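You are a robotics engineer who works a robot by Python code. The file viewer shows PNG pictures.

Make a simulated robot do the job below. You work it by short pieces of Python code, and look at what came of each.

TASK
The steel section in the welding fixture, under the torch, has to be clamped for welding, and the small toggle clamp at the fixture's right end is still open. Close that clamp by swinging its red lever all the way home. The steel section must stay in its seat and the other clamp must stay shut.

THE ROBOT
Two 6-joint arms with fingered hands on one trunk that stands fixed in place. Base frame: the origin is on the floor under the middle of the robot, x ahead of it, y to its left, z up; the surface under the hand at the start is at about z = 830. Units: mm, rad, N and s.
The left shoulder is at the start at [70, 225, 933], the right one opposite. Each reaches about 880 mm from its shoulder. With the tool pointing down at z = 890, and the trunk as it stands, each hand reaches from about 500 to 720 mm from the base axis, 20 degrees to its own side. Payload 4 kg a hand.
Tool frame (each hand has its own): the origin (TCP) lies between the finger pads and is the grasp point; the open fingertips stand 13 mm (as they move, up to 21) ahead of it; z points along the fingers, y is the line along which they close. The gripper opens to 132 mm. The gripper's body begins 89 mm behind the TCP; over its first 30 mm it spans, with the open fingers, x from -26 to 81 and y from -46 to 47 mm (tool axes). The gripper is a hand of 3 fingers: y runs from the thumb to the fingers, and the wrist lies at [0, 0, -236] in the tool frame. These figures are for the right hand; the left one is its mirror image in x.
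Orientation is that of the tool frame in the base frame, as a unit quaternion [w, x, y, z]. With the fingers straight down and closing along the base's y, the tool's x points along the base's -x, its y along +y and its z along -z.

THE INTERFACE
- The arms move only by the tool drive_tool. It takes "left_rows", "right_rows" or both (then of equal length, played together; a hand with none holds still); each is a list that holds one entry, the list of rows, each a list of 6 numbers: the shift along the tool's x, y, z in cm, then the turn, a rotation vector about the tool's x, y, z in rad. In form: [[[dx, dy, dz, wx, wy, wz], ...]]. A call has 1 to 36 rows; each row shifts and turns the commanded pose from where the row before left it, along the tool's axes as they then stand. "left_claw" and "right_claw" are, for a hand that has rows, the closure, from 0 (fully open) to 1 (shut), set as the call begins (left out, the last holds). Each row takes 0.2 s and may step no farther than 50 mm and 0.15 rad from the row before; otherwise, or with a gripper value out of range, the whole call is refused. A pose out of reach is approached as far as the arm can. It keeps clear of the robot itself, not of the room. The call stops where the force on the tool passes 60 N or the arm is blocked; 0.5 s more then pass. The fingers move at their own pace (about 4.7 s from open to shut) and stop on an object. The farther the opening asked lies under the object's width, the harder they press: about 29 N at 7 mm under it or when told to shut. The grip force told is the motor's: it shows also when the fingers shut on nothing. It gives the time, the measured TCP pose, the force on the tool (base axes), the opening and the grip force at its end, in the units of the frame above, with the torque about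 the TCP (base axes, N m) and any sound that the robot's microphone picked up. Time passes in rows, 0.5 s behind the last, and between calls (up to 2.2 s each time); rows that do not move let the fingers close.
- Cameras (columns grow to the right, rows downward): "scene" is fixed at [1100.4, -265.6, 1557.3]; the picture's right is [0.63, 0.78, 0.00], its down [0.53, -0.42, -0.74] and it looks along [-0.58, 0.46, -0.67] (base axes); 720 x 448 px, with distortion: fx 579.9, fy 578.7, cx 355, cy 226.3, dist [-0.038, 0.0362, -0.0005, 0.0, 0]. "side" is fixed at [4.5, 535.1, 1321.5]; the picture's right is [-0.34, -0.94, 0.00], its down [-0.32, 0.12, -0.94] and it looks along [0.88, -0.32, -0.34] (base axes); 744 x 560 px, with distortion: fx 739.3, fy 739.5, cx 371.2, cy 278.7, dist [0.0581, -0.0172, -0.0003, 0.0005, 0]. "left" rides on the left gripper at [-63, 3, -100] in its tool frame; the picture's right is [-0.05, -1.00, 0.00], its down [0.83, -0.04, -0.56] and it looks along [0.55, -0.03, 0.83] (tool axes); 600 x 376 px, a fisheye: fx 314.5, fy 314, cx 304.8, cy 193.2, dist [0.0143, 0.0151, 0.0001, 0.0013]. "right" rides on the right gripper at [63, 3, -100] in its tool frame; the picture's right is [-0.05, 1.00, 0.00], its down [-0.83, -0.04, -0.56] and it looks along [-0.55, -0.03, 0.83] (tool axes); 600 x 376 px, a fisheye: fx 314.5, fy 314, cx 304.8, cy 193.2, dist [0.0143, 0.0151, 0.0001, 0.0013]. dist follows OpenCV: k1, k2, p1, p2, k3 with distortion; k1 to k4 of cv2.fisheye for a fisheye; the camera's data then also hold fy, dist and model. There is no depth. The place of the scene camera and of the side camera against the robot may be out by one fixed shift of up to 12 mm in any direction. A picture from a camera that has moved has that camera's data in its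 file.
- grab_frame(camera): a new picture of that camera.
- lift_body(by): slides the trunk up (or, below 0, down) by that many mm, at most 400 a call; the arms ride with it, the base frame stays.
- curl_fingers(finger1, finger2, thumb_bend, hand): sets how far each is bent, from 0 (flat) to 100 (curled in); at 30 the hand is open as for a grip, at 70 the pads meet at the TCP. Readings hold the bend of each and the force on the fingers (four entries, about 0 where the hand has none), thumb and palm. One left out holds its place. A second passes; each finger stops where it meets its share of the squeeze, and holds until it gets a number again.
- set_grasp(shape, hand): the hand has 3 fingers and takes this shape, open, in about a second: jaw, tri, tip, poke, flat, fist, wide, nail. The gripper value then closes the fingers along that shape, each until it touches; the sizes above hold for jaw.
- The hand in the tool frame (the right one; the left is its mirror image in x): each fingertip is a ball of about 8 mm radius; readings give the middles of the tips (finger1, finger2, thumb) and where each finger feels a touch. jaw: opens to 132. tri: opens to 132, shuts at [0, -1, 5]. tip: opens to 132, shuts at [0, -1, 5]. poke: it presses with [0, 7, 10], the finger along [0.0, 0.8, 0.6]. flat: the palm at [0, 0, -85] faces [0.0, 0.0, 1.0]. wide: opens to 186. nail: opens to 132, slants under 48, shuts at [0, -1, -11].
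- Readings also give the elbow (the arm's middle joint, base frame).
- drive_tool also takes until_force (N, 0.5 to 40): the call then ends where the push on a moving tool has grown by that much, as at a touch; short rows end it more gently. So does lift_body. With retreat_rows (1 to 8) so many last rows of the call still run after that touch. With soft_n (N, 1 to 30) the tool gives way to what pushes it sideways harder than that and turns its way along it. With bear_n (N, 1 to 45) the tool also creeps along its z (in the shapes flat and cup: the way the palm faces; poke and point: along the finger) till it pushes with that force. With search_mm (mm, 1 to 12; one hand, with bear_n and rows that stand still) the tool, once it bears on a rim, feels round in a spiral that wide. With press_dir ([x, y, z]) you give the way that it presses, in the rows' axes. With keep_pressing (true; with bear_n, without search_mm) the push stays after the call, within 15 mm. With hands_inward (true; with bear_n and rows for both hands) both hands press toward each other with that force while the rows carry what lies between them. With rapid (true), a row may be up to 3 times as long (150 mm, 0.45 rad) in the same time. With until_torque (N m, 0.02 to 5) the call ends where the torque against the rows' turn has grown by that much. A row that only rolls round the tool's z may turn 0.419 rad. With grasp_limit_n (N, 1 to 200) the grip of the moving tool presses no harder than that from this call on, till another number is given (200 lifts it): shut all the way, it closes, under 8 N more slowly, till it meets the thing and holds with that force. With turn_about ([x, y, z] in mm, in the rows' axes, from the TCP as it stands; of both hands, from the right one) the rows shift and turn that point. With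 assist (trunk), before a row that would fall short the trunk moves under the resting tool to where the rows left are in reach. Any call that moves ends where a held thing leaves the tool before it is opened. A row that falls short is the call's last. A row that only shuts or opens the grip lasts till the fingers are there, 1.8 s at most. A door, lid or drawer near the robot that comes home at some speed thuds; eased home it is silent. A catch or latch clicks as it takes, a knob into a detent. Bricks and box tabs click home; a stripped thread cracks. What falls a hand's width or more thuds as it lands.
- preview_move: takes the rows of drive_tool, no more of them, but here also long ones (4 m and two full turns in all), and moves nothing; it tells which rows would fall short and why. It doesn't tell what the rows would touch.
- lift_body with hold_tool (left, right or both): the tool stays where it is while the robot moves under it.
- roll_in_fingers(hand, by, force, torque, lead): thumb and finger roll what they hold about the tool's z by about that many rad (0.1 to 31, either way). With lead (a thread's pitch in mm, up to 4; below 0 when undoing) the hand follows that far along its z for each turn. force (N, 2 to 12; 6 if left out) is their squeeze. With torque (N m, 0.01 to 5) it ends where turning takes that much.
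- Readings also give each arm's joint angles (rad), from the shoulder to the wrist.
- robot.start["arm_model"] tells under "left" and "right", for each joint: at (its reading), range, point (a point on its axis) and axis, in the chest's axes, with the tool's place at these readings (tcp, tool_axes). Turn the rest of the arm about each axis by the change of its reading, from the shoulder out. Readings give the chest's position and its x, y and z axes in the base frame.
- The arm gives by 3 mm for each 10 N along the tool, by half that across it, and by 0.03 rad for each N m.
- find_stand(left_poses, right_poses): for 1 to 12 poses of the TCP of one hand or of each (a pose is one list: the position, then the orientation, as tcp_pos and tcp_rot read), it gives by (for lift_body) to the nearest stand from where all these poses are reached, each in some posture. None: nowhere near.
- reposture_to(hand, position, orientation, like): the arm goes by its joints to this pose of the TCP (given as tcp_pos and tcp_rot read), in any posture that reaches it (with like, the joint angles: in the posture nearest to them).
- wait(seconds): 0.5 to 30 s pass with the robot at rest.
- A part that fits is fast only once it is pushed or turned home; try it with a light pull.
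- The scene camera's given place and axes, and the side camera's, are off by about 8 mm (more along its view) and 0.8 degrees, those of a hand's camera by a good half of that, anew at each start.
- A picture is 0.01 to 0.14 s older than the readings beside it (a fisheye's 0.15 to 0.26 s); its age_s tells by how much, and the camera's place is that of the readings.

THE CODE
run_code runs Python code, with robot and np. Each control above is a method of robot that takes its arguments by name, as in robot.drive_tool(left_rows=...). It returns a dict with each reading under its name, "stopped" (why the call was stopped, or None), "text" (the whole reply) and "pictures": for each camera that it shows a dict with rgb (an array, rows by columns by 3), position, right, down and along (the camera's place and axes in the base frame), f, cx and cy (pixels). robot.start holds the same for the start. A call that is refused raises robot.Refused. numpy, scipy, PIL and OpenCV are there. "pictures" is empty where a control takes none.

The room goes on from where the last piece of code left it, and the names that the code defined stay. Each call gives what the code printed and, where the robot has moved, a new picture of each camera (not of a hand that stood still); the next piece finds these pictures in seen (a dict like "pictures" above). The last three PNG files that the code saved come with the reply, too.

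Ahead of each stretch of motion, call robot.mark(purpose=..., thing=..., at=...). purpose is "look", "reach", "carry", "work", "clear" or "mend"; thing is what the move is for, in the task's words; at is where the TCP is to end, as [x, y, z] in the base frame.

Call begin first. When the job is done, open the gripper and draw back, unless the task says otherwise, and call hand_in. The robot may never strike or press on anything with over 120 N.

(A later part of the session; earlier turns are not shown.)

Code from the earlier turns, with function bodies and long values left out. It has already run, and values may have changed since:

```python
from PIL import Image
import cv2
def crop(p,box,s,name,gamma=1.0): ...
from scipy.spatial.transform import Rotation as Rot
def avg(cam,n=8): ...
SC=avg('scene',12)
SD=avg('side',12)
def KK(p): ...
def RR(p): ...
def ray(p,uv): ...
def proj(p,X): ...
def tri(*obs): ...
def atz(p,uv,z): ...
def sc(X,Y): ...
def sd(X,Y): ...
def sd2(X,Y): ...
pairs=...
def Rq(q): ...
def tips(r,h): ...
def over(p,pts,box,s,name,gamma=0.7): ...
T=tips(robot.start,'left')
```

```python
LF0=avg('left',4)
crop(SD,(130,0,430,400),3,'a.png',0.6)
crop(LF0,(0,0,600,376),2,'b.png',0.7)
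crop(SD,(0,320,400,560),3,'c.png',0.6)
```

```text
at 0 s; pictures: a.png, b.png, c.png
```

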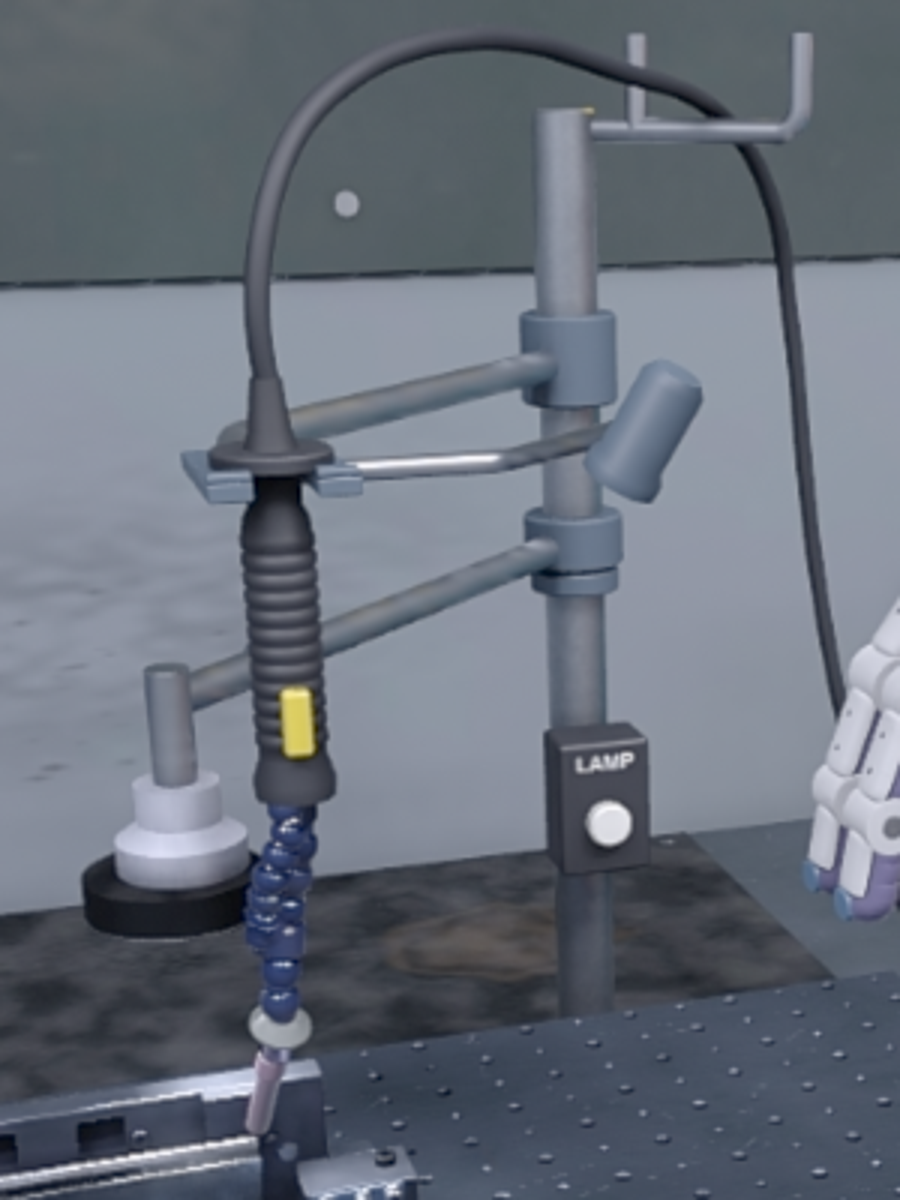

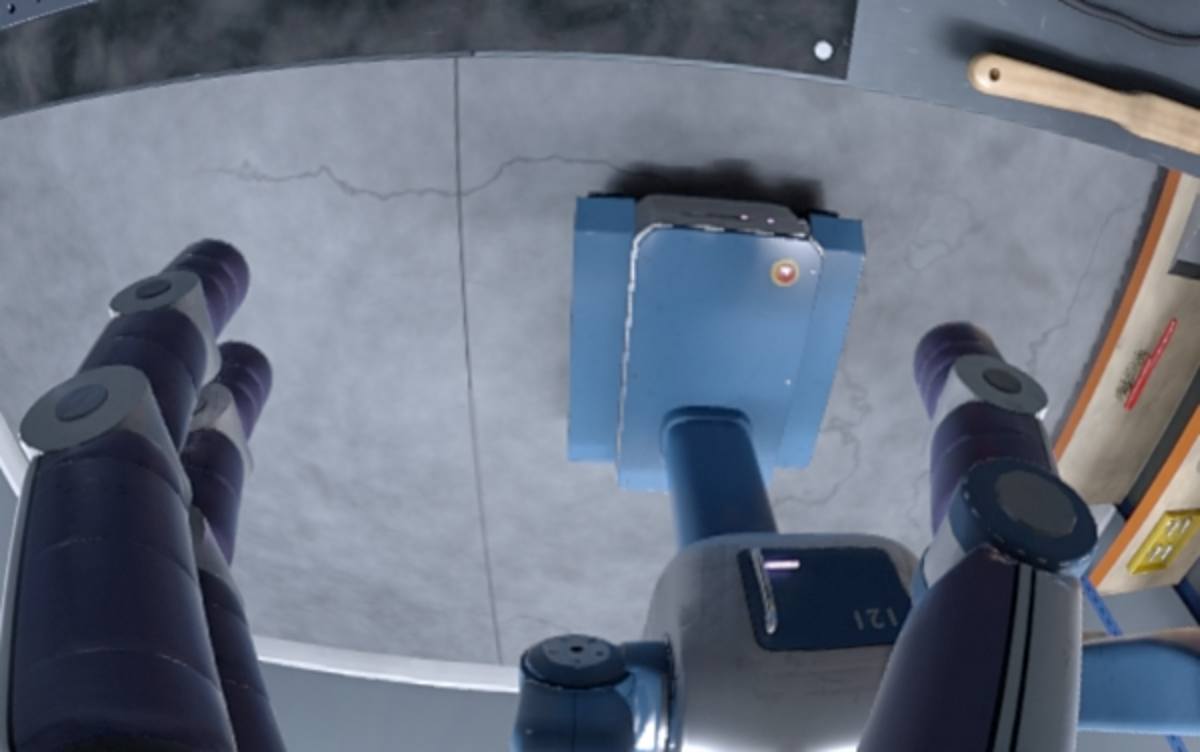

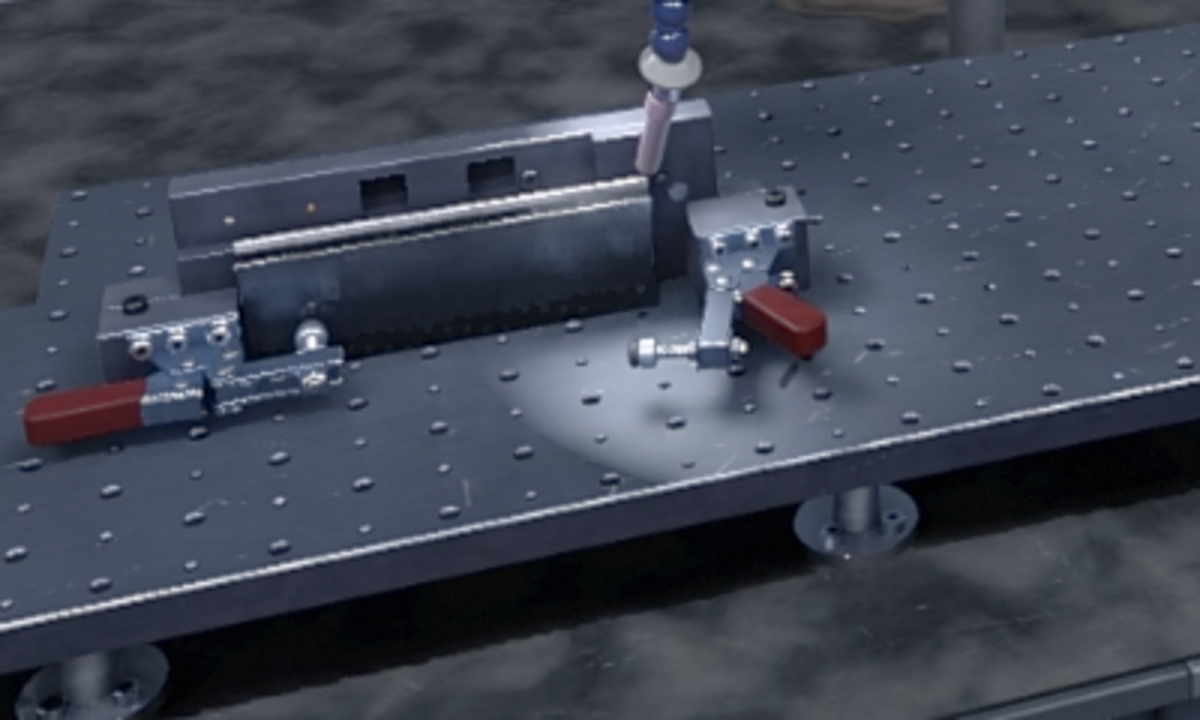

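```python
from scipy.optimize import least_squares
def cv(x0,y0,s): return lambda X,Y:(x0+X/s-.5,y0+Y/s-.5)
A1=cv(270,220,4);B1=cv(400,300,4);A2=cv(470,0,4);B2=cv(130,0,3);L1=cv(0,0,2);B3=cv(0,320,3)
Aa=cv(320,40,7);Bb=cv(380,200,5);Ac=cv(80,330,6)
obs={k:{'sc':a,'sd':b} for k,(a,b) in pairs.items()}
obs.update({
'plate FR':{'sc':A1(398,230),'sd':B1(535,480)},
'plate BR':{'sc':A1(995,768),'sd':B1(107,95)},
'hole FR':{'sc':A1(440,227),'sd':B1(477,466)},
'rivet':{'sc':A1(308,297),'sd':B1(645,754),'l0':L1(823,50)},
'mat corner':{'sc':A1(252,298),'sd':B1(731,777),'l0':L1(846,79)},
'brush hole':{'sc':A1(122,366),'sd':B1(927,560),'l0':L1(994,75)},
'knob top':{'sc':A1(546,143),'sd':B1(359,250)},
'lamp top':{'sc':A2(150,185),'sd':B2(680,373)},
'yellow':{'sc':A2(392,415),'sd':B2(298,722)},
'torch collar':{'sc':A2(392,688),'sd':B2(280,1026)},
'torch top':{'sc':A2(512,143),'sd':B2(265,378)},
'wall FRtop':{'sc':A2(418,823),'sd':B2(321,1077)},
'fork R':{'sc':A2(381,222),'sd':B2(362,480)},
'ring post':{'sc':A2(623,465),'sd':B2(167,668)},
})
TL=tips(robot.start,'left');TR=tips(robot.start,'right')
known=[('sc',TL[0],Aa(783,402),1),('sc',TL[1],Aa(706,362),1),('sc',TL[2],Aa(210,625),1),
('sd',TL[1],Bb(200,488),1),('sd',TL[2],Bb(935,362),1),('sd',TL[0],Bb(142,443),1.5),
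('sc',TR[2],Ac(165,632),1.5),('sc',TR[1],Ac(872,262),2),
('l0',TL[0],L1(208,280),3),('l0',TL[1],L1(238,375),3),('l0',TL[2],L1(955,360),3)]
cams={'sc':SC,'sd':SD,'l0':LF0}
def adj(p,d):
    q=dict(p);R=RR(p)
    q['position']=np.array(p['position'])+R.T@d[:3]
    R2=Rot.from_rotvec(d[3:]).as_matrix()@R
    q['right'],q['down'],q['along']=R2;return q
def grp(c): return {'sc':0,'sd':1}.get(c[:2],2)
def BA():
    names=list(obs)
    X0=np.array([tri(*[(cams[c],uv) for c,uv in obs[n].items()])[0] for n in names])
    def res(x):
        C={c:adj(cams[c],x[6*grp(c):6*grp(c)+6]) for c in cams};X=x[18:].reshape(-1,3);r=[]
        for n,P_ in zip(names,X):
            for c,uv in obs[n].items(): r+=list((proj(C[c],P_)[0]-uv)/(0.7 if grp(c)<2 else 1.0))
        for c,P_,uv,s in known: r+=list((proj(C[c],P_)[0]-uv)/s)
        for i,(st,sr) in enumerate([(9,.012),(9,.012),(3,.006)]):
            r+=list(x[6*i:6*i+3]/st)+list(x[6*i+3:6*i+6]/sr)
        g=lambda n:X[names.index(n)]
        r+=[(g('plate FR')[2]-g('plate BR')[2])/1,(g('plate FR')[2]-g('blk fr bottom')[2])/1.5,(g('plate FR')[2]-g('hole FR')[2])/1,(g('mat corner')[2]-832)/5]
        return np.array(r)
    s=least_squares(res,np.r_[np.zeros(18),X0.ravel()],loss='soft_l1',x_scale='jac')
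    return s,dict(zip(names,s.x[18:].reshape(-1,3)))
s,PT=BA()
np.set_printoptions(precision=3,suppress=True,linewidth=160)
print(s.x[:18].reshape(3,6),s.cost); print(s.fun.round(1))
for n in PT: print(n,PT[n].round(1))
D=s.x[:18].reshape(3,6)
SCa=adj(SC,D[0]);SDa=adj(SD,D[1])
```

```text
[[-0.211 -1.18  -5.211  0.01   0.016 -0.01 ]
 [ 0.153 -4.606  9.337 -0.006 -0.001 -0.001]
 [ 3.66   2.019  8.615  0.001 -0.005 -0.003]] 14.633034016838753
[ 0.1 -0.1  0.1  0.   0.5 -0.2  0.3  0.2 -0.4  0.2 -0.3 -0.2 -0.3  0.2 -0.2 -0.1  0.5 -0.3  0.3  0.2 -1.   0.4 -0.5 -0.3 -0.2  0.1 -0.2 -0.1  0.3 -0.2  0.2
  0.1  0.  -0.   0.   0.   0.1 -0.   0.1  0.  -0.7  0.5 -0.5 -0.2 -1.   0.6 -0.6 -0.4  0.1 -0.4  0.1 -0.4 -0.  -0.   0.  -0.1  0.1  0.3  0.   0.4  0.2  0.
 -0.   0.   0.1  0.2  0.3 -0.   0.2 -0.   0.   0.   0.1 -0.1  0.1  0.1  0.2 -0.2  0.2 -0.   0.2  0.  -0.6  0.5 -0.4 -0.4  0.7 -0.7  0.4  0.4  0.1 -0.   0.
  0.  -0.   0.1 -0.  -0.  -0.9  0.5 -0.5 -0.4  0.4 -0.4  0.2  0.3  1.1 -1.5  0.7  0.9  0.2  0.5 -0.1  0.1 -0.1 -0.3  0.3  0.5 -0.4 -0.6  0.2 -0.4 -0.5  0.
  0.4  0.   0.4 -0.9  0.2  0.7 -0.8  0.3 -0.  -0.1 -0.6  0.8  1.4 -0.8  0.  -0.5  1.  -0.5 -0.1 -0.1  1.2  0.7  2.9  0.2 -0.8 -0.6  0.1 -0.3 -0.7 -0.3]
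bolt [761.4 396.5 931.9]
lever tip top [688.5 399.5 918.6]
lever root top [717.  413.8 918.9]
spindle head [697.7 455.3 914.3]
arm end top [687.7 433.5 918.4]
nut [689.  424.4 914.6]
blk front right top [748.2 387.9 927.8]
blk back right top [773.6 387.5 928.5]
blk front left top [746.4 428.3 928.3]
blk back left top [769.  428.3 930.2]
blk fr bottom [747.3 388.4 898.4]
torch tip [761.6 443.1 951. ]
plate FR [639.5 112.1 898. ]
plate BR [932.8 112.1 897.9]
hole FR [649.7 124.6 898.6]
rivet [598.9  97.6 831.7]
mat corner [583.8  80.2 830.4]
brush hole [606.6   3.3 868.8]
knob top [681.2 147.8 955.3]
lamp top [ 678.5  305.6 1228.8]
yellow [ 714.1  425.1 1117.4]
torch collar [ 737.9  435.1 1001.1]
torch top [ 730.3  425.6 1225.9]
wall FRtop [772.7 417.2 963.2]
fork R [ 704.8  401.6 1196.5]
ring post [ 787.3  457.7 1119.6]
at 0 s; pictures: none, as the robot has not moved
```

```python
def ortho(p,z,xr,yr,s,name=None,gamma=0.6,pts=None,step=10):
    # picture: up = +x, left = +y
    xs=np.arange(xr[1],xr[0],-1/s);ys=np.arange(yr[1],yr[0],-1/s)
    G=np.stack(list(np.meshgrid(xs,ys,indexing='ij'))+[np.full((len(xs),len(ys)),z)],-1)
    uv=proj(p,G.reshape(-1,3)).reshape(len(xs),len(ys),2).astype(np.float32)
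    a=(255*(np.clip(p['rgb'],0,255)/255.)**gamma).astype(np.uint8)
    im=cv2.remap(a,uv[...,0],uv[...,1],cv2.INTER_CUBIC)
    for x in range(xr[0],xr[1],step):
        for y in range(yr[0],yr[1],step):
            cv2.circle(im,(int((yr[1]-y)*s),int((xr[1]-x)*s)),1,(255,255,0),-1)
        cv2.putText(im,str(x),(0,int((xr[1]-x)*s)+4),0,0.4,(255,255,0))
    for y in range(yr[0],yr[1],step): cv2.putText(im,str(y),(int((yr[1]-y)*s)-12,12),0,0.4,(255,255,0))
    if pts is not None:
        for P_ in pts: cv2.circle(im,(int((yr[1]-P_[1])*s),int((xr[1]-P_[0])*s)),int((P_[2] if len(P_)>2 else .5)*s),(0,255,0),1)
    if name: Image.fromarray(im).save(name)
    return im
ortho(SDa,919,(670,780),(360,470),8,'a.png');ortho(SCa,919,(670,780),(360,470),8,'b.png');ortho(SDa,919,(670,780),(540,680),8,'c.png');
print(atz(SDa,B3(0,627),898),atz(SDa,B3(1200,372),898),atz(SDa,B3(65,190),898))
```

```text
[640.3 650.6 898. ] [643.8 271.6 898. ] [933.  654.4 898. ]
at 0 s; pictures: a.png, b.png, c.png
```

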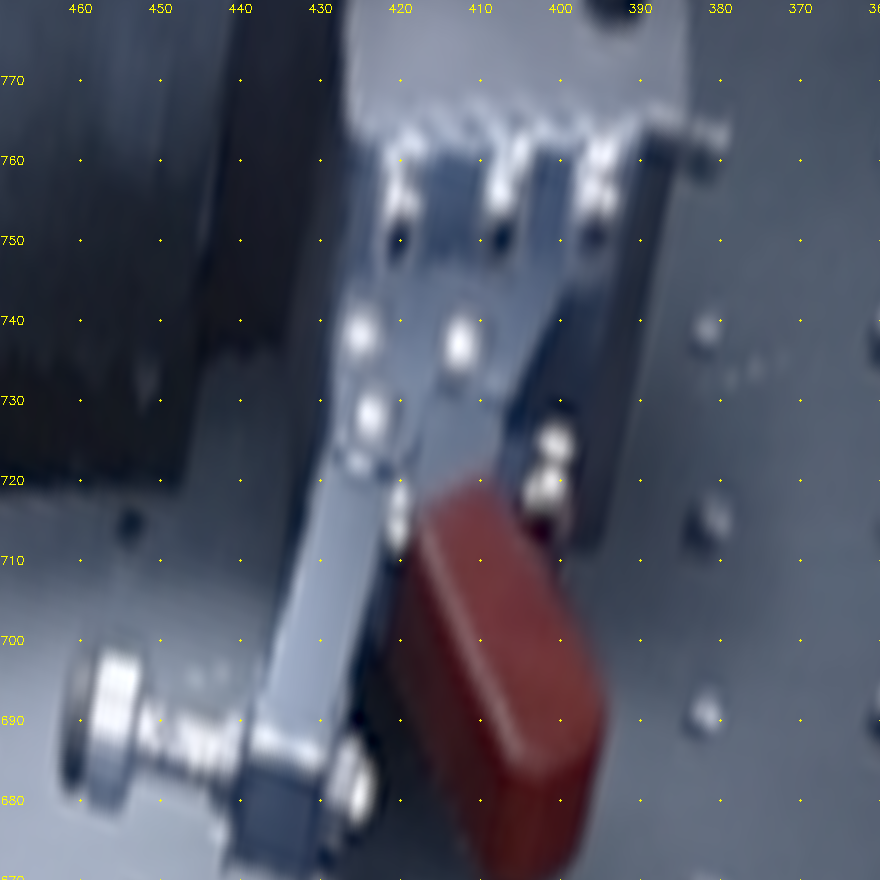

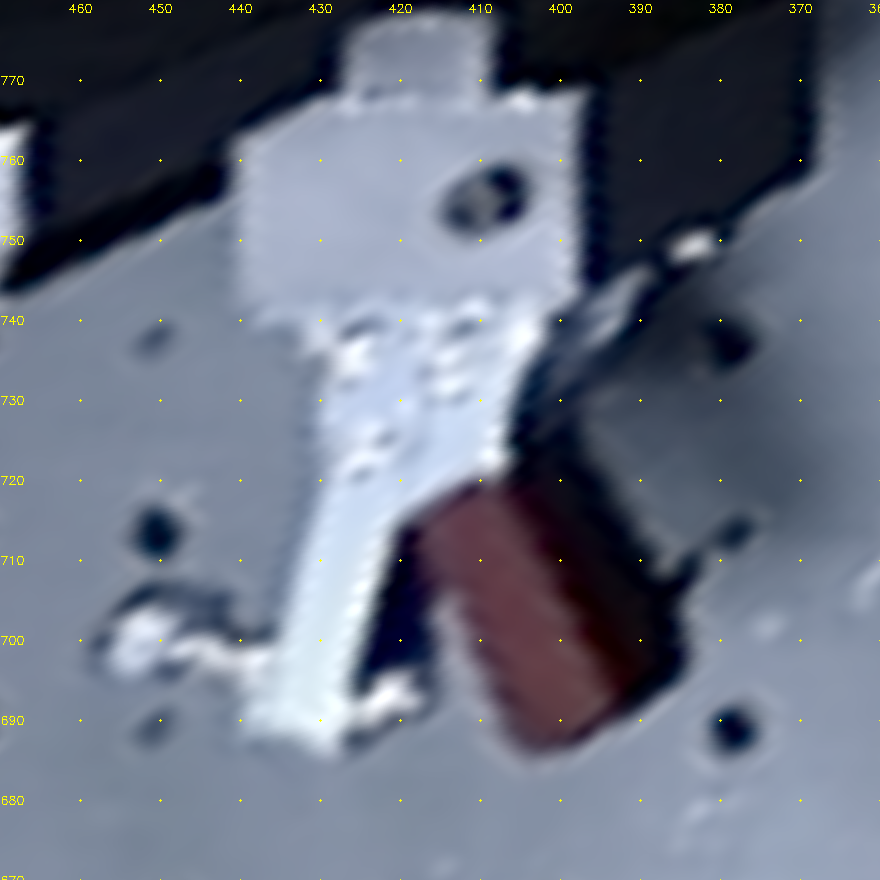

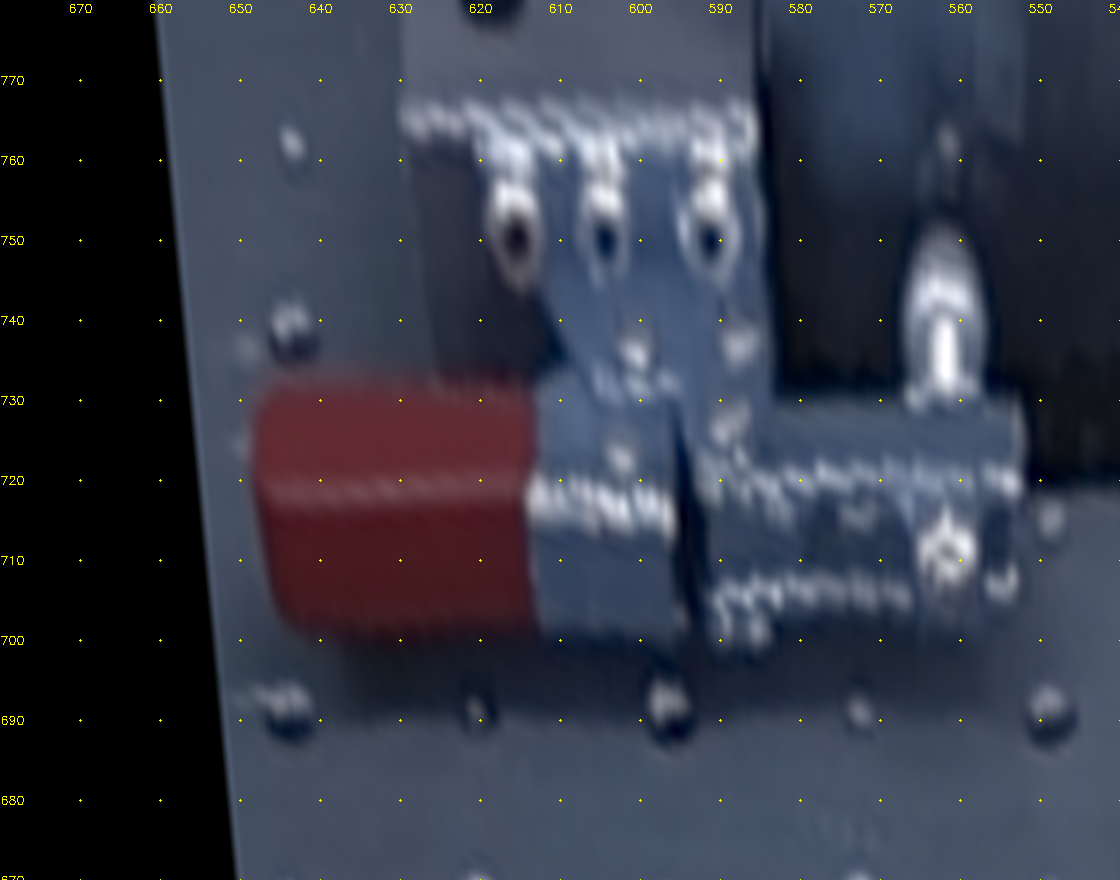

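```python
robot.mark(purpose="reach",thing="red lever of the open toggle clamp",at=[672,420,920])
r=robot.set_grasp(shape='poke',hand='left');print(r['text'])
p=avg('side',3);pa=adj(p,D[1]);over(pa,tips(r,'left'),(380,90,620,330),4,'a.png')
p=avg('scene',3);pa=adj(p,D[0]);over(pa,tips(r,'left'),(320,0,470,150),6,'b.png')
```

```text
clock: 1.6
left_tcp_pos: [549.7, 225.2, 1109.5]
left_tcp_rot: [-0.001, 0.0, 1.0, 0.0]
left_contact_force: [0.3, -0.3, -0.1]
left_moment: [-0.02, -0.02, 0.02]
left_grip_width: 0.0
left_gripper_force: 0.1
left_shape: poke
left_bend: [74.0, 74.0, 100.0]
left_finger forces: [0.1, 0.0, 0.0, 0.1, 0.0, 0.0]
left_fingertips: [[-11.5, 14.3, -17.6], [12.2, 13.7, -18.0], [-0.1, 25.0, -15.8]]
left_joint angles: [2.665, 0.0, 0.0, 0.691, 0.0, -1.958, 1.571]
left_elbow: [243.9, 225.2, 1203.9]
right_tcp_pos: [665.6, -225.6, 942.0]
right_tcp_rot: [0.002, 0.0, 1.0, 0.001]
right_contact_force: [0.2, -0.9, -0.3]
right_moment: [0.01, 0.01, 0.03]
right_grip_width: 131.8
right_gripper_force: 0.0
right_shape: jaw
right_bend: [30.0, 30.0, 30.0]
right_finger forces: [0.0, 0.1, 0.0, 0.1, 0.0, 0.1]
right_fingertips: [[12.0, 73.7, 4.7], [-12.3, 73.6, 5.4], [-0.2, -75.7, 3.2]]
right_joint angles: [2.313, 0.0, 0.0, 0.642, 0.002, -1.646, -1.571]
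right_elbow: [328.1, -224.2, 1130.1]
trunk travel left (down, up): [-466.0, 374.0]
chest position: [19.0, -0.2, 932.3]
chest axes: [[0.9998, 0.0, -0.0192], [0.0, 1.0, 0.0], [0.0192, 0.0, 0.9998]]
at 2 s; pictures: scene, left, side, a.png, b.png
```

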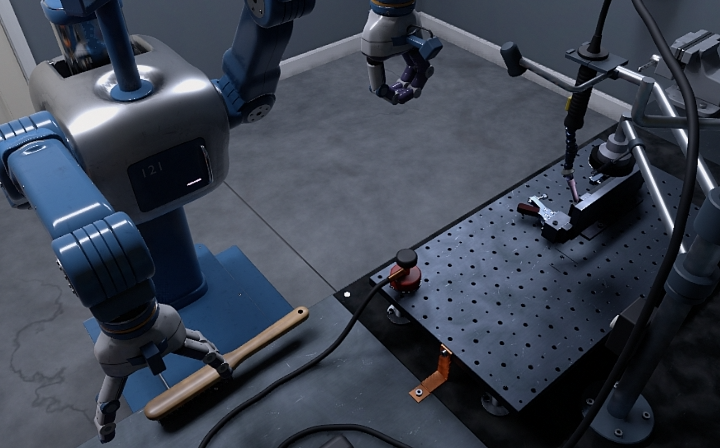

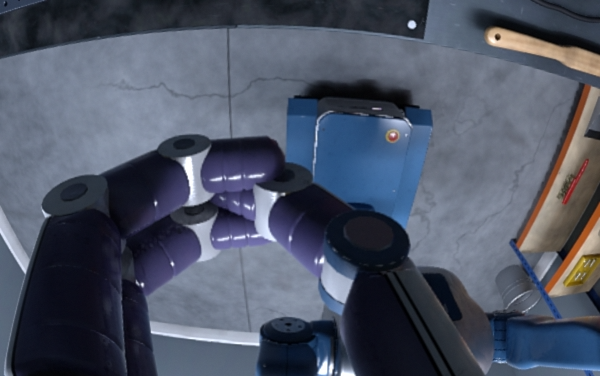

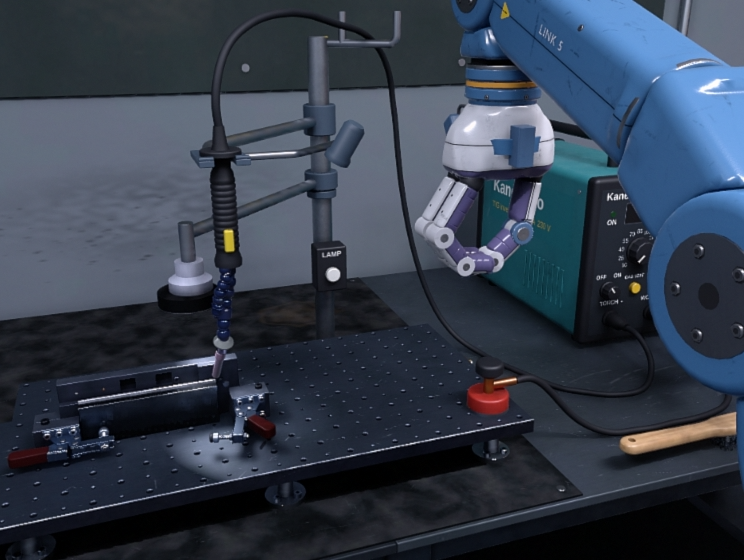

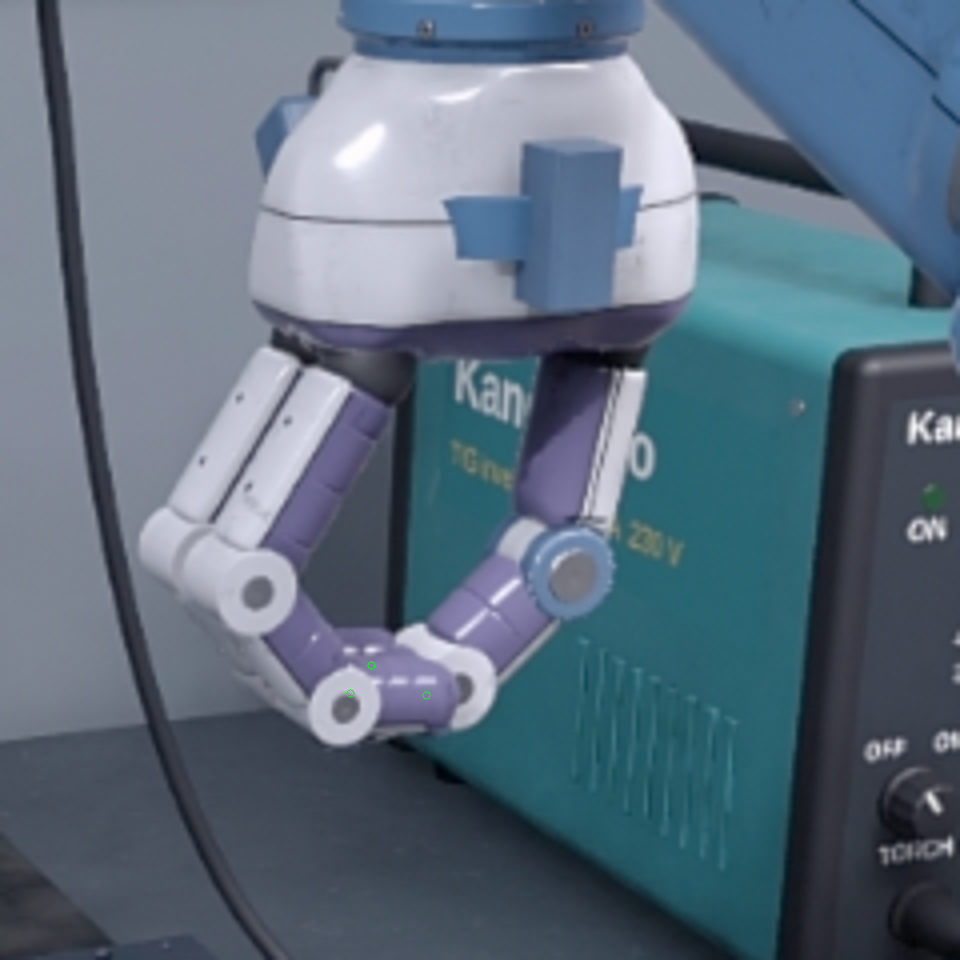

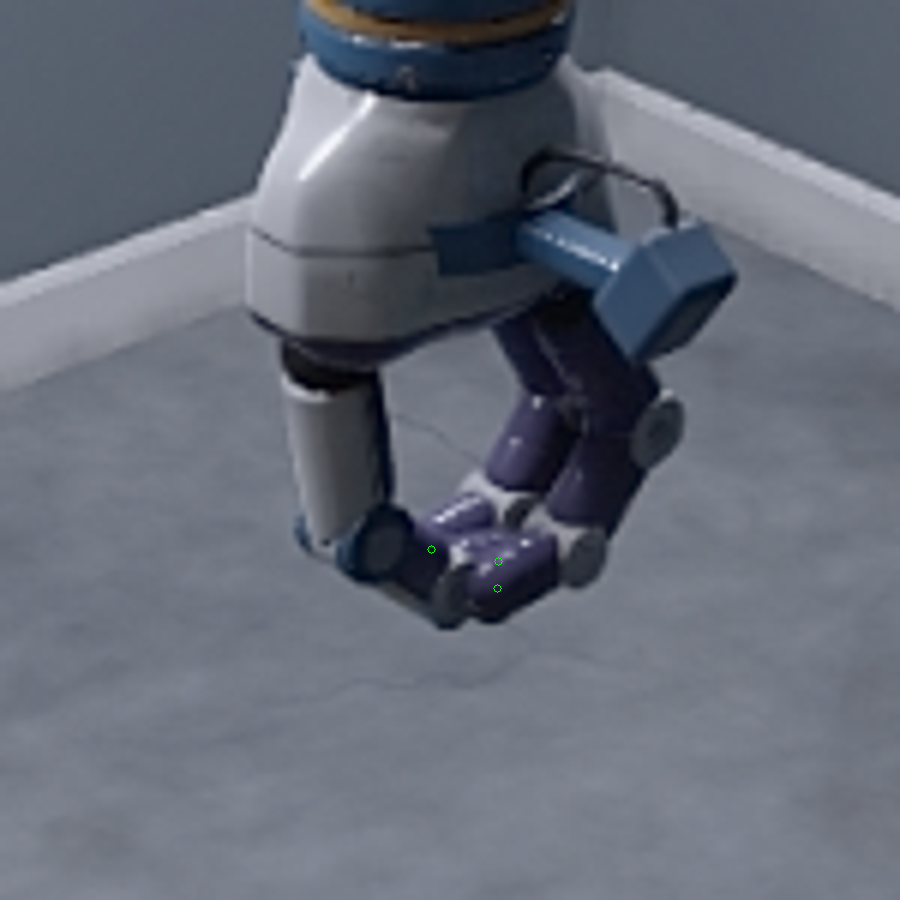

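```python
g=robot.grab_frame(camera='side');print(g.keys());print(g['text'])
over(adj(g['pictures']['side'],D[1]),np.array(r['left_tcp_pos'])+np.array([[0,7,10],[0,0,0]])@Rq(r['left_tcp_rot']).T,(400,170,560,310),6,'a.png')
print([m for m in dir(robot) if not m.startswith('_')])
```

```text
dict_keys(['stopped', 'text', 'taken', 'pictures'])
taken
['Refused', 'start']
at 2 s; pictures: a.png
```

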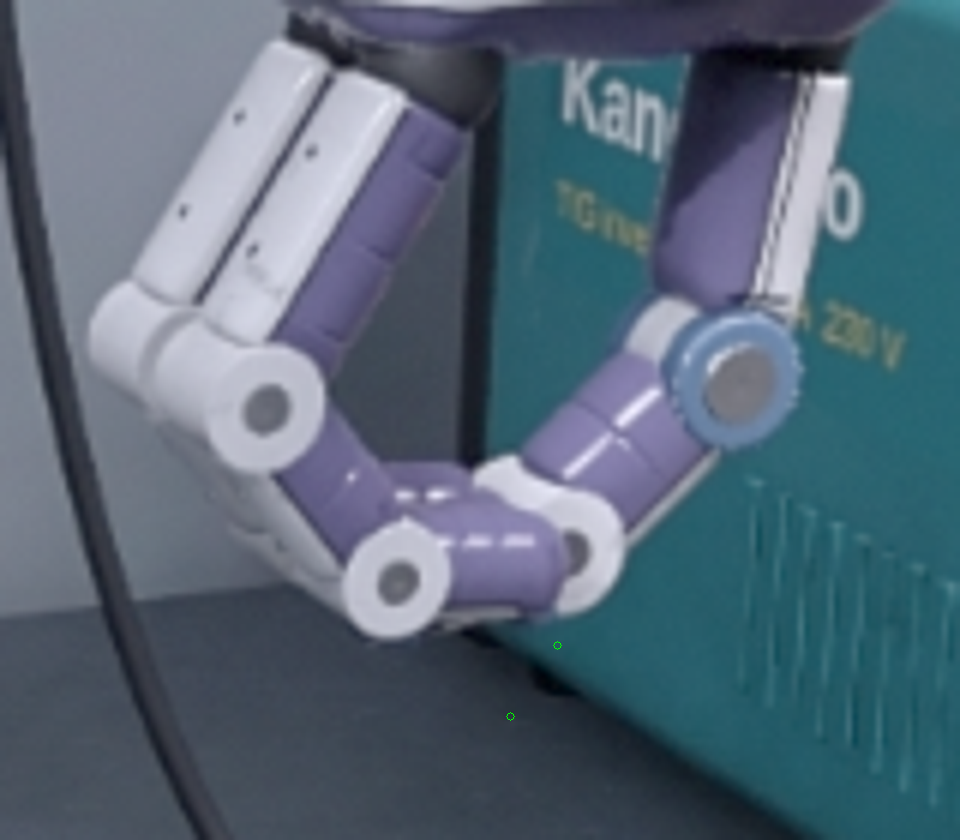

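```python
from scipy.spatial.transform import Slerp
def ori(pitch,yaw=0):
    f=np.radians(pitch);z=np.array([np.cos(f),0,-np.sin(f)]);y=np.array([0,1.,0])
    return Rot.from_euler('z',yaw,degrees=True).as_matrix()@np.c_[np.cross(y,z),y,z]
def rows_from(p,R,poses):
    out=[]
    for q,S in poses:
        out.append([float(v) for v in np.r_[R.T@(q-p)/10,Rot.from_matrix(R.T@S).as_rotvec()]]);p,R=q,S
    return out
def line(p,R,q,S,n,ease=True):
    t=np.arange(1,n+1)/n
    if ease: t=t*t*(3-2*t)
    sl=Slerp([0,1],Rot.from_matrix([R,S]))
    return [(p+(q-p)*a,sl(a).as_matrix()) for a in t]
cp=np.array([549.7,225.0,1109.9]);cR=Rq([0,0,1,0])
R1=ori(42,0);p1=np.array([628,454,958.])
ps=line(cp,cR,p1,R1,14)
lamp=np.array([685,318,1195.])
for q,S in ps: print(q.round(0),[int(np.linalg.norm(q+S@np.array(a)-lamp)) for a in ([-63,3,-100],[0,0,-120],[0,0,-236])])
rows=rows_from(cp,cR,ps+[(np.array([670,456,921.]),R1),(np.array([710,410,921.]),R1)])
print(robot.preview_move(left_rows=[rows])['text'])
```

```text
[ 551.  228. 1108.] [113, 165, 221]
[ 554.  238. 1101.] [106, 160, 216]
[ 559.  252. 1092.] [96, 153, 209]
[ 565.  270. 1080.] [86, 147, 203]
[ 573.  292. 1066.] [80, 144, 198]
[ 581.  315. 1050.] [82, 146, 197]
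[ 589.  340. 1034.] [93, 155, 200]
[ 597.  364. 1018.] [111, 169, 209]
[ 605.  387. 1002.] [133, 187, 222]
[612. 409. 988.] [155, 206, 238]
[619. 427. 976.] [175, 224, 254]
[624. 441. 966.] [191, 239, 267]
[627. 451. 960.] [202, 250, 277]
[628. 454. 958.] [206, 253, 280]
left hand would fall short: row 10, 11, 12, 13, 14 (row 10: joint 1 at its end (1 is at the shoulder); short by 9.0 mm and 0.035 rad; another posture of the arm reaches the last pose; with assist the robot looks for a place from which the rows are in reach)
left fingertips at the last pose, as now bent (base frame): [[704.0, 424.0, 945.0], [688.0, 424.0, 927.0], [698.0, 435.0, 934.0]]
at 2 s; pictures: scene, side
```

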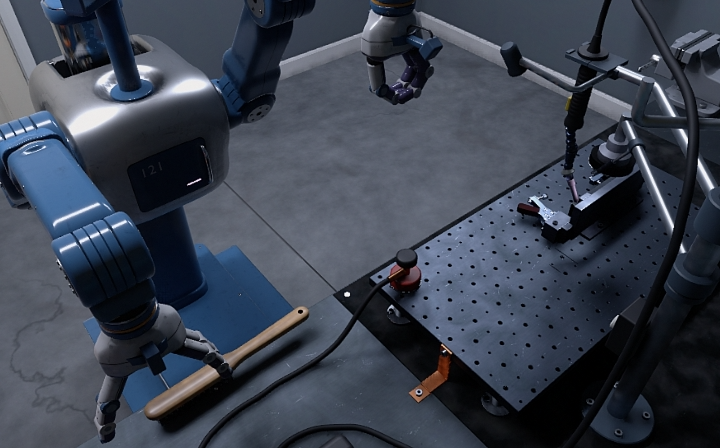

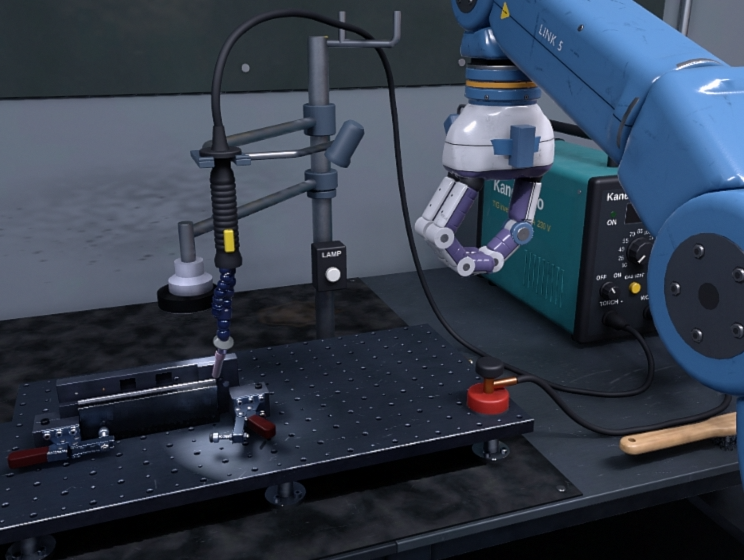

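```python
AM=robot.start['arm_model']['left']
def fk(q,dz=0,allp=False):
    R=np.eye(3);t=np.zeros(3);pts=[]
    for i in range(7):
        a=np.array(AM['axis'][i]);P_=np.array(AM['point'][i]);pts.append(R@P_+t)
        if np.linalg.norm(a)<.5: continue
        Q=Rot.from_rotvec(a*(q[i]-AM['at'][i])).as_matrix()
        t=R@(P_-Q@P_)+t;R=R@Q
    C=np.array(robot.start['chest axes']).T;c=np.array(robot.start['chest position'])+[0,0,dz]
    if allp: return np.array(pts)@C.T+c
    return C@(R@np.array(AM['tcp'])+t)+c, C@R@np.array(AM['tool_axes']).T
def ik(p,S,q0,dz=0):
    def f(q):
        a,B=fk(q,dz);return np.r_[a-p,200*Rot.from_matrix(B.T@S).as_rotvec(),q[2]]
    return least_squares(f,q0).x
print(fk(AM['at']))
for pitch,yaw,dz in [(42,0,0),(42,15,0),(50,0,0),(35,0,0),(42,0,100),(42,0,150),(45,15,100)]:
    S=ori(pitch,yaw);tb=np.array([0,-40,11.]);q=np.array(AM['at']);a,B=cp,cR
    print(pitch,yaw,dz)
    for b in ([640,416,950],[678,416,914],[712,370,914]):
        p=np.array(b)-S@tb
        for u,V in line(a,B,p,S,6): q=ik(u,V,q,dz)
        a,B=p,S;print('  ',q.round(2),fk(q,dz,True)[[3,5]].round(0).tolist())
```

```text
(array([ 529.62 ,  224.9  , 1121.537]), array([[-1.   , -0.   ,  0.017],
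       [-0.   ,  1.   ,  0.   ],
       [-0.017,  0.   , -1.   ]]))
42 0 0
   [ 2.97  0.76 -0.    1.62 -0.82 -0.53  1.64] [[140.0, 446.0, 1159.0], [456.0, 456.0, 1115.0]]
   [ 2.79  0.68 -0.    1.53 -0.62 -0.41  1.5 ] [[186.0, 429.0, 1157.0], [494.0, 456.0, 1079.0]]
   [ 2.68  0.5  -0.    1.47 -0.38 -0.36  1.44] [[224.0, 381.0, 1172.0], [528.0, 410.0, 1079.0]]
42 15 0
   [ 2.99  0.65  0.    1.73 -1.21 -0.55  2.29] [[140.0, 421.0, 1181.0], [452.0, 407.0, 1115.0]]
   [ 2.81  0.59 -0.    1.64 -1.17 -0.43  2.31] [[187.0, 404.0, 1177.0], [490.0, 407.0, 1079.0]]
   [ 2.7   0.4   0.    1.57 -0.97 -0.37  2.29] [[225.0, 350.0, 1189.0], [524.0, 361.0, 1079.0]]
50 0 0
   [ 2.88  0.65  0.    1.48 -0.58 -0.69  1.48] [[166.0, 420.0, 1173.0], [481.0, 456.0, 1139.0]]
   [ 2.71  0.6   0.    1.38 -0.43 -0.61  1.38] [[210.0, 406.0, 1163.0], [519.0, 456.0, 1103.0]]
   [ 2.61  0.44 -0.    1.31 -0.26 -0.59  1.37] [[245.0, 363.0, 1169.0], [553.0, 410.0, 1103.0]]
35 0 0
   [ 3.04  0.87 -0.    1.73 -1.14 -0.43  1.87] [[122.0, 472.0, 1136.0], [437.0, 456.0, 1092.0]]
   [ 2.84  0.77 -0.    1.64 -0.94 -0.27  1.75] [[169.0, 450.0, 1145.0], [475.0, 456.0, 1056.0]]
   [ 2.72  0.56 -0.    1.59 -0.62 -0.17  1.63] [[211.0, 397.0, 1169.0], [509.0, 410.0, 1056.0]]
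42 0 100
   [ 2.87  0.9   0.    1.75 -1.26 -0.37  1.96] [[155.0, 477.0, 1218.0], [456.0, 456.0, 1115.0]]
   [ 2.64  0.76 -0.    1.62 -0.94 -0.2   1.76] [[210.0, 447.0, 1224.0], [494.0, 456.0, 1079.0]]
   [ 2.53  0.55 -0.    1.57 -0.55 -0.12  1.57] [[253.0, 394.0, 1240.0], [528.0, 410.0, 1079.0]]
42 0 150
   [ 2.77  0.94 -0.    1.78 -1.52 -0.29  2.19] [[168.0, 485.0, 1250.0], [456.0, 456.0, 1115.0]]
   [ 2.53  0.77  0.    1.63 -1.28 -0.09  2.08] [[229.0, 449.0, 1256.0], [494.0, 456.0, 1079.0]]
   [ 2.43  0.56 -0.    1.58 -1.03 -0.01  2.04] [[273.0, 396.0, 1270.0], [528.0, 410.0, 1079.0]]
45 15 100
   [ 2.84  0.74 -0.    1.82 -1.55 -0.47  2.58] [[170.0, 442.0, 1252.0], [461.0, 409.0, 1125.0]]
   [ 2.64  0.63  0.    1.69 -1.53 -0.33  2.65] [[222.0, 415.0, 1247.0], [499.0, 409.0, 1089.0]]
   [ 2.54  0.42 -0.    1.62 -1.35 -0.26  2.67] [[263.0, 358.0, 1258.0], [533.0, 363.0, 1089.0]]
at 2 s; pictures: none, as the robot has not moved
```

```python
robot.mark(purpose="reach",thing="red lever of the open toggle clamp",at=[640,448,953])
r=robot.curl_fingers(thumb_bend=56,hand='left')
def show(r):
    print('stopped',r['stopped'])
    for k in r:
        if k.startswith('left_') or k in('clock','chest position') or 'sound' in k or 'mean' in k: print(' ',k,r[k])
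show(r)
p=avg('side',3);pa=adj(p,D[1]);over(pa,tips(r,'left'),(400,170,580,330),6,'a.png')
tb=np.array(r['left_fingertips'][2])
R1=ori(47,5)
ps=line(cp,cR,np.array([648,415,946.])-R1@tb,R1,14)
print(robot.preview_move(left_rows=[rows_from(cp,cR,ps+[(np.array([678,415,914.])-R1@tb,R1),(np.array([714,370,914.])-R1@tb,R1)])])['text'])
```

```text
stopped None
  clock 3.6
  left_tcp_pos [547.9, 223.6, 1112.4]
  left_tcp_rot [-0.001, 0.0, 1.0, 0.0]
  left_contact_force [-0.8, 0.8, -0.5]
  left_mean force [0.0, -0.03, 0.08]
  left_moment [-0.02, 0.06, -0.03]
  left_grip_width 0.0
  left_gripper_force 0.0
  left_shape fingers
  left_bend [76.0, 76.0, 94.0]
  left_finger forces [0.1, 0.0, 0.0, 0.0, 0.1, 0.1]
  left_fingertips [[-11.2, 12.1, -23.4], [12.4, 12.1, -22.5], [0.1, 20.7, -22.5]]
  left_joint angles [2.67, 0.0, 0.0, 0.698, 0.0, -1.957, 1.571]
  left_elbow [243.0, 225.9, 1204.3]
  right_mean force [-0.21, -0.05, -0.05]
  chest position [17.9, 0.3, 933.1]
every row is in reach
left fingertips at the last pose, as now bent (base frame): [[723.0, 362.0, 925.0], [706.0, 361.0, 909.0], [713.0, 370.0, 917.0]]
at 4 s; pictures: scene, side, a.png
```

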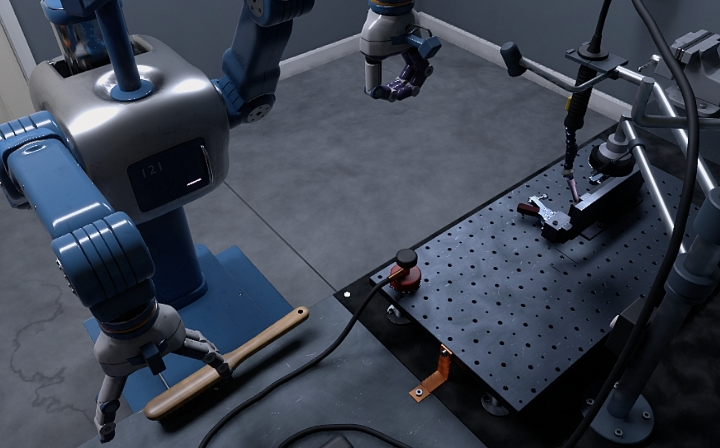

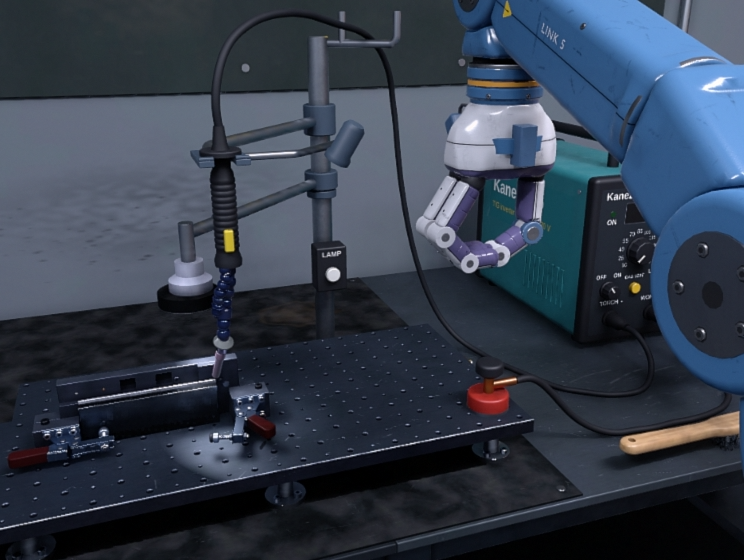

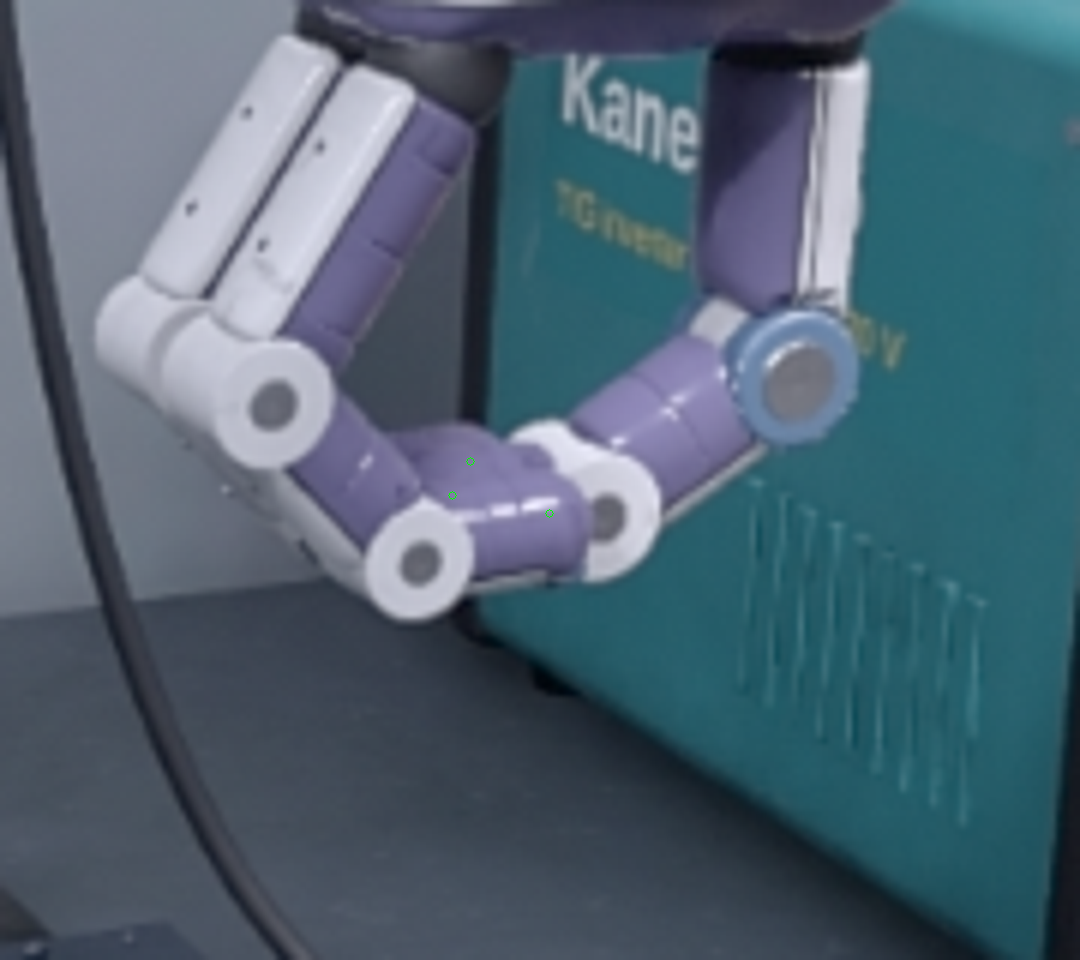

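```python
robot.mark(purpose="mend",thing="thumb caught between the fingers, to be set out for the red lever",at=[549,225,1110])
r=robot.curl_fingers(finger1=20,finger2=20,thumb_bend=54,hand='left')
show(r)
p=avg('side',3);pa=adj(p,D[1]);over(pa,tips(r,'left'),(360,150,600,330),5,'a.png')
```

```text
stopped None
  clock 4.9
  left_tcp_pos [548.2, 223.6, 1112.1]
  left_tcp_rot [-0.001, 0.0, 1.0, 0.0]
  left_contact_force [0.9, 0.3, -0.1]
  left_mean force [-0.02, 0.11, 0.12]
  left_moment [-0.02, 0.02, 0.0]
  left_grip_width 35.6
  left_gripper_force 0.0
  left_shape fingers
  left_bend [58.0, 58.0, 63.0]
  left_finger forces [0.0, 0.0, 0.1, 0.1, 0.0, 0.0]
  left_fingertips [[-11.8, 33.1, -6.0], [12.3, 32.8, -6.2], [-0.6, -16.4, -0.4]]
  left_joint angles [2.67, 0.0, 0.0, 0.698, 0.0, -1.957, 1.571]
  left_elbow [243.0, 225.9, 1204.3]
  right_mean force [-0.08, 0.16, 0.03]
  chest position [18.1, 0.4, 933.1]
at 5 s; pictures: scene, left, side, a.png
```

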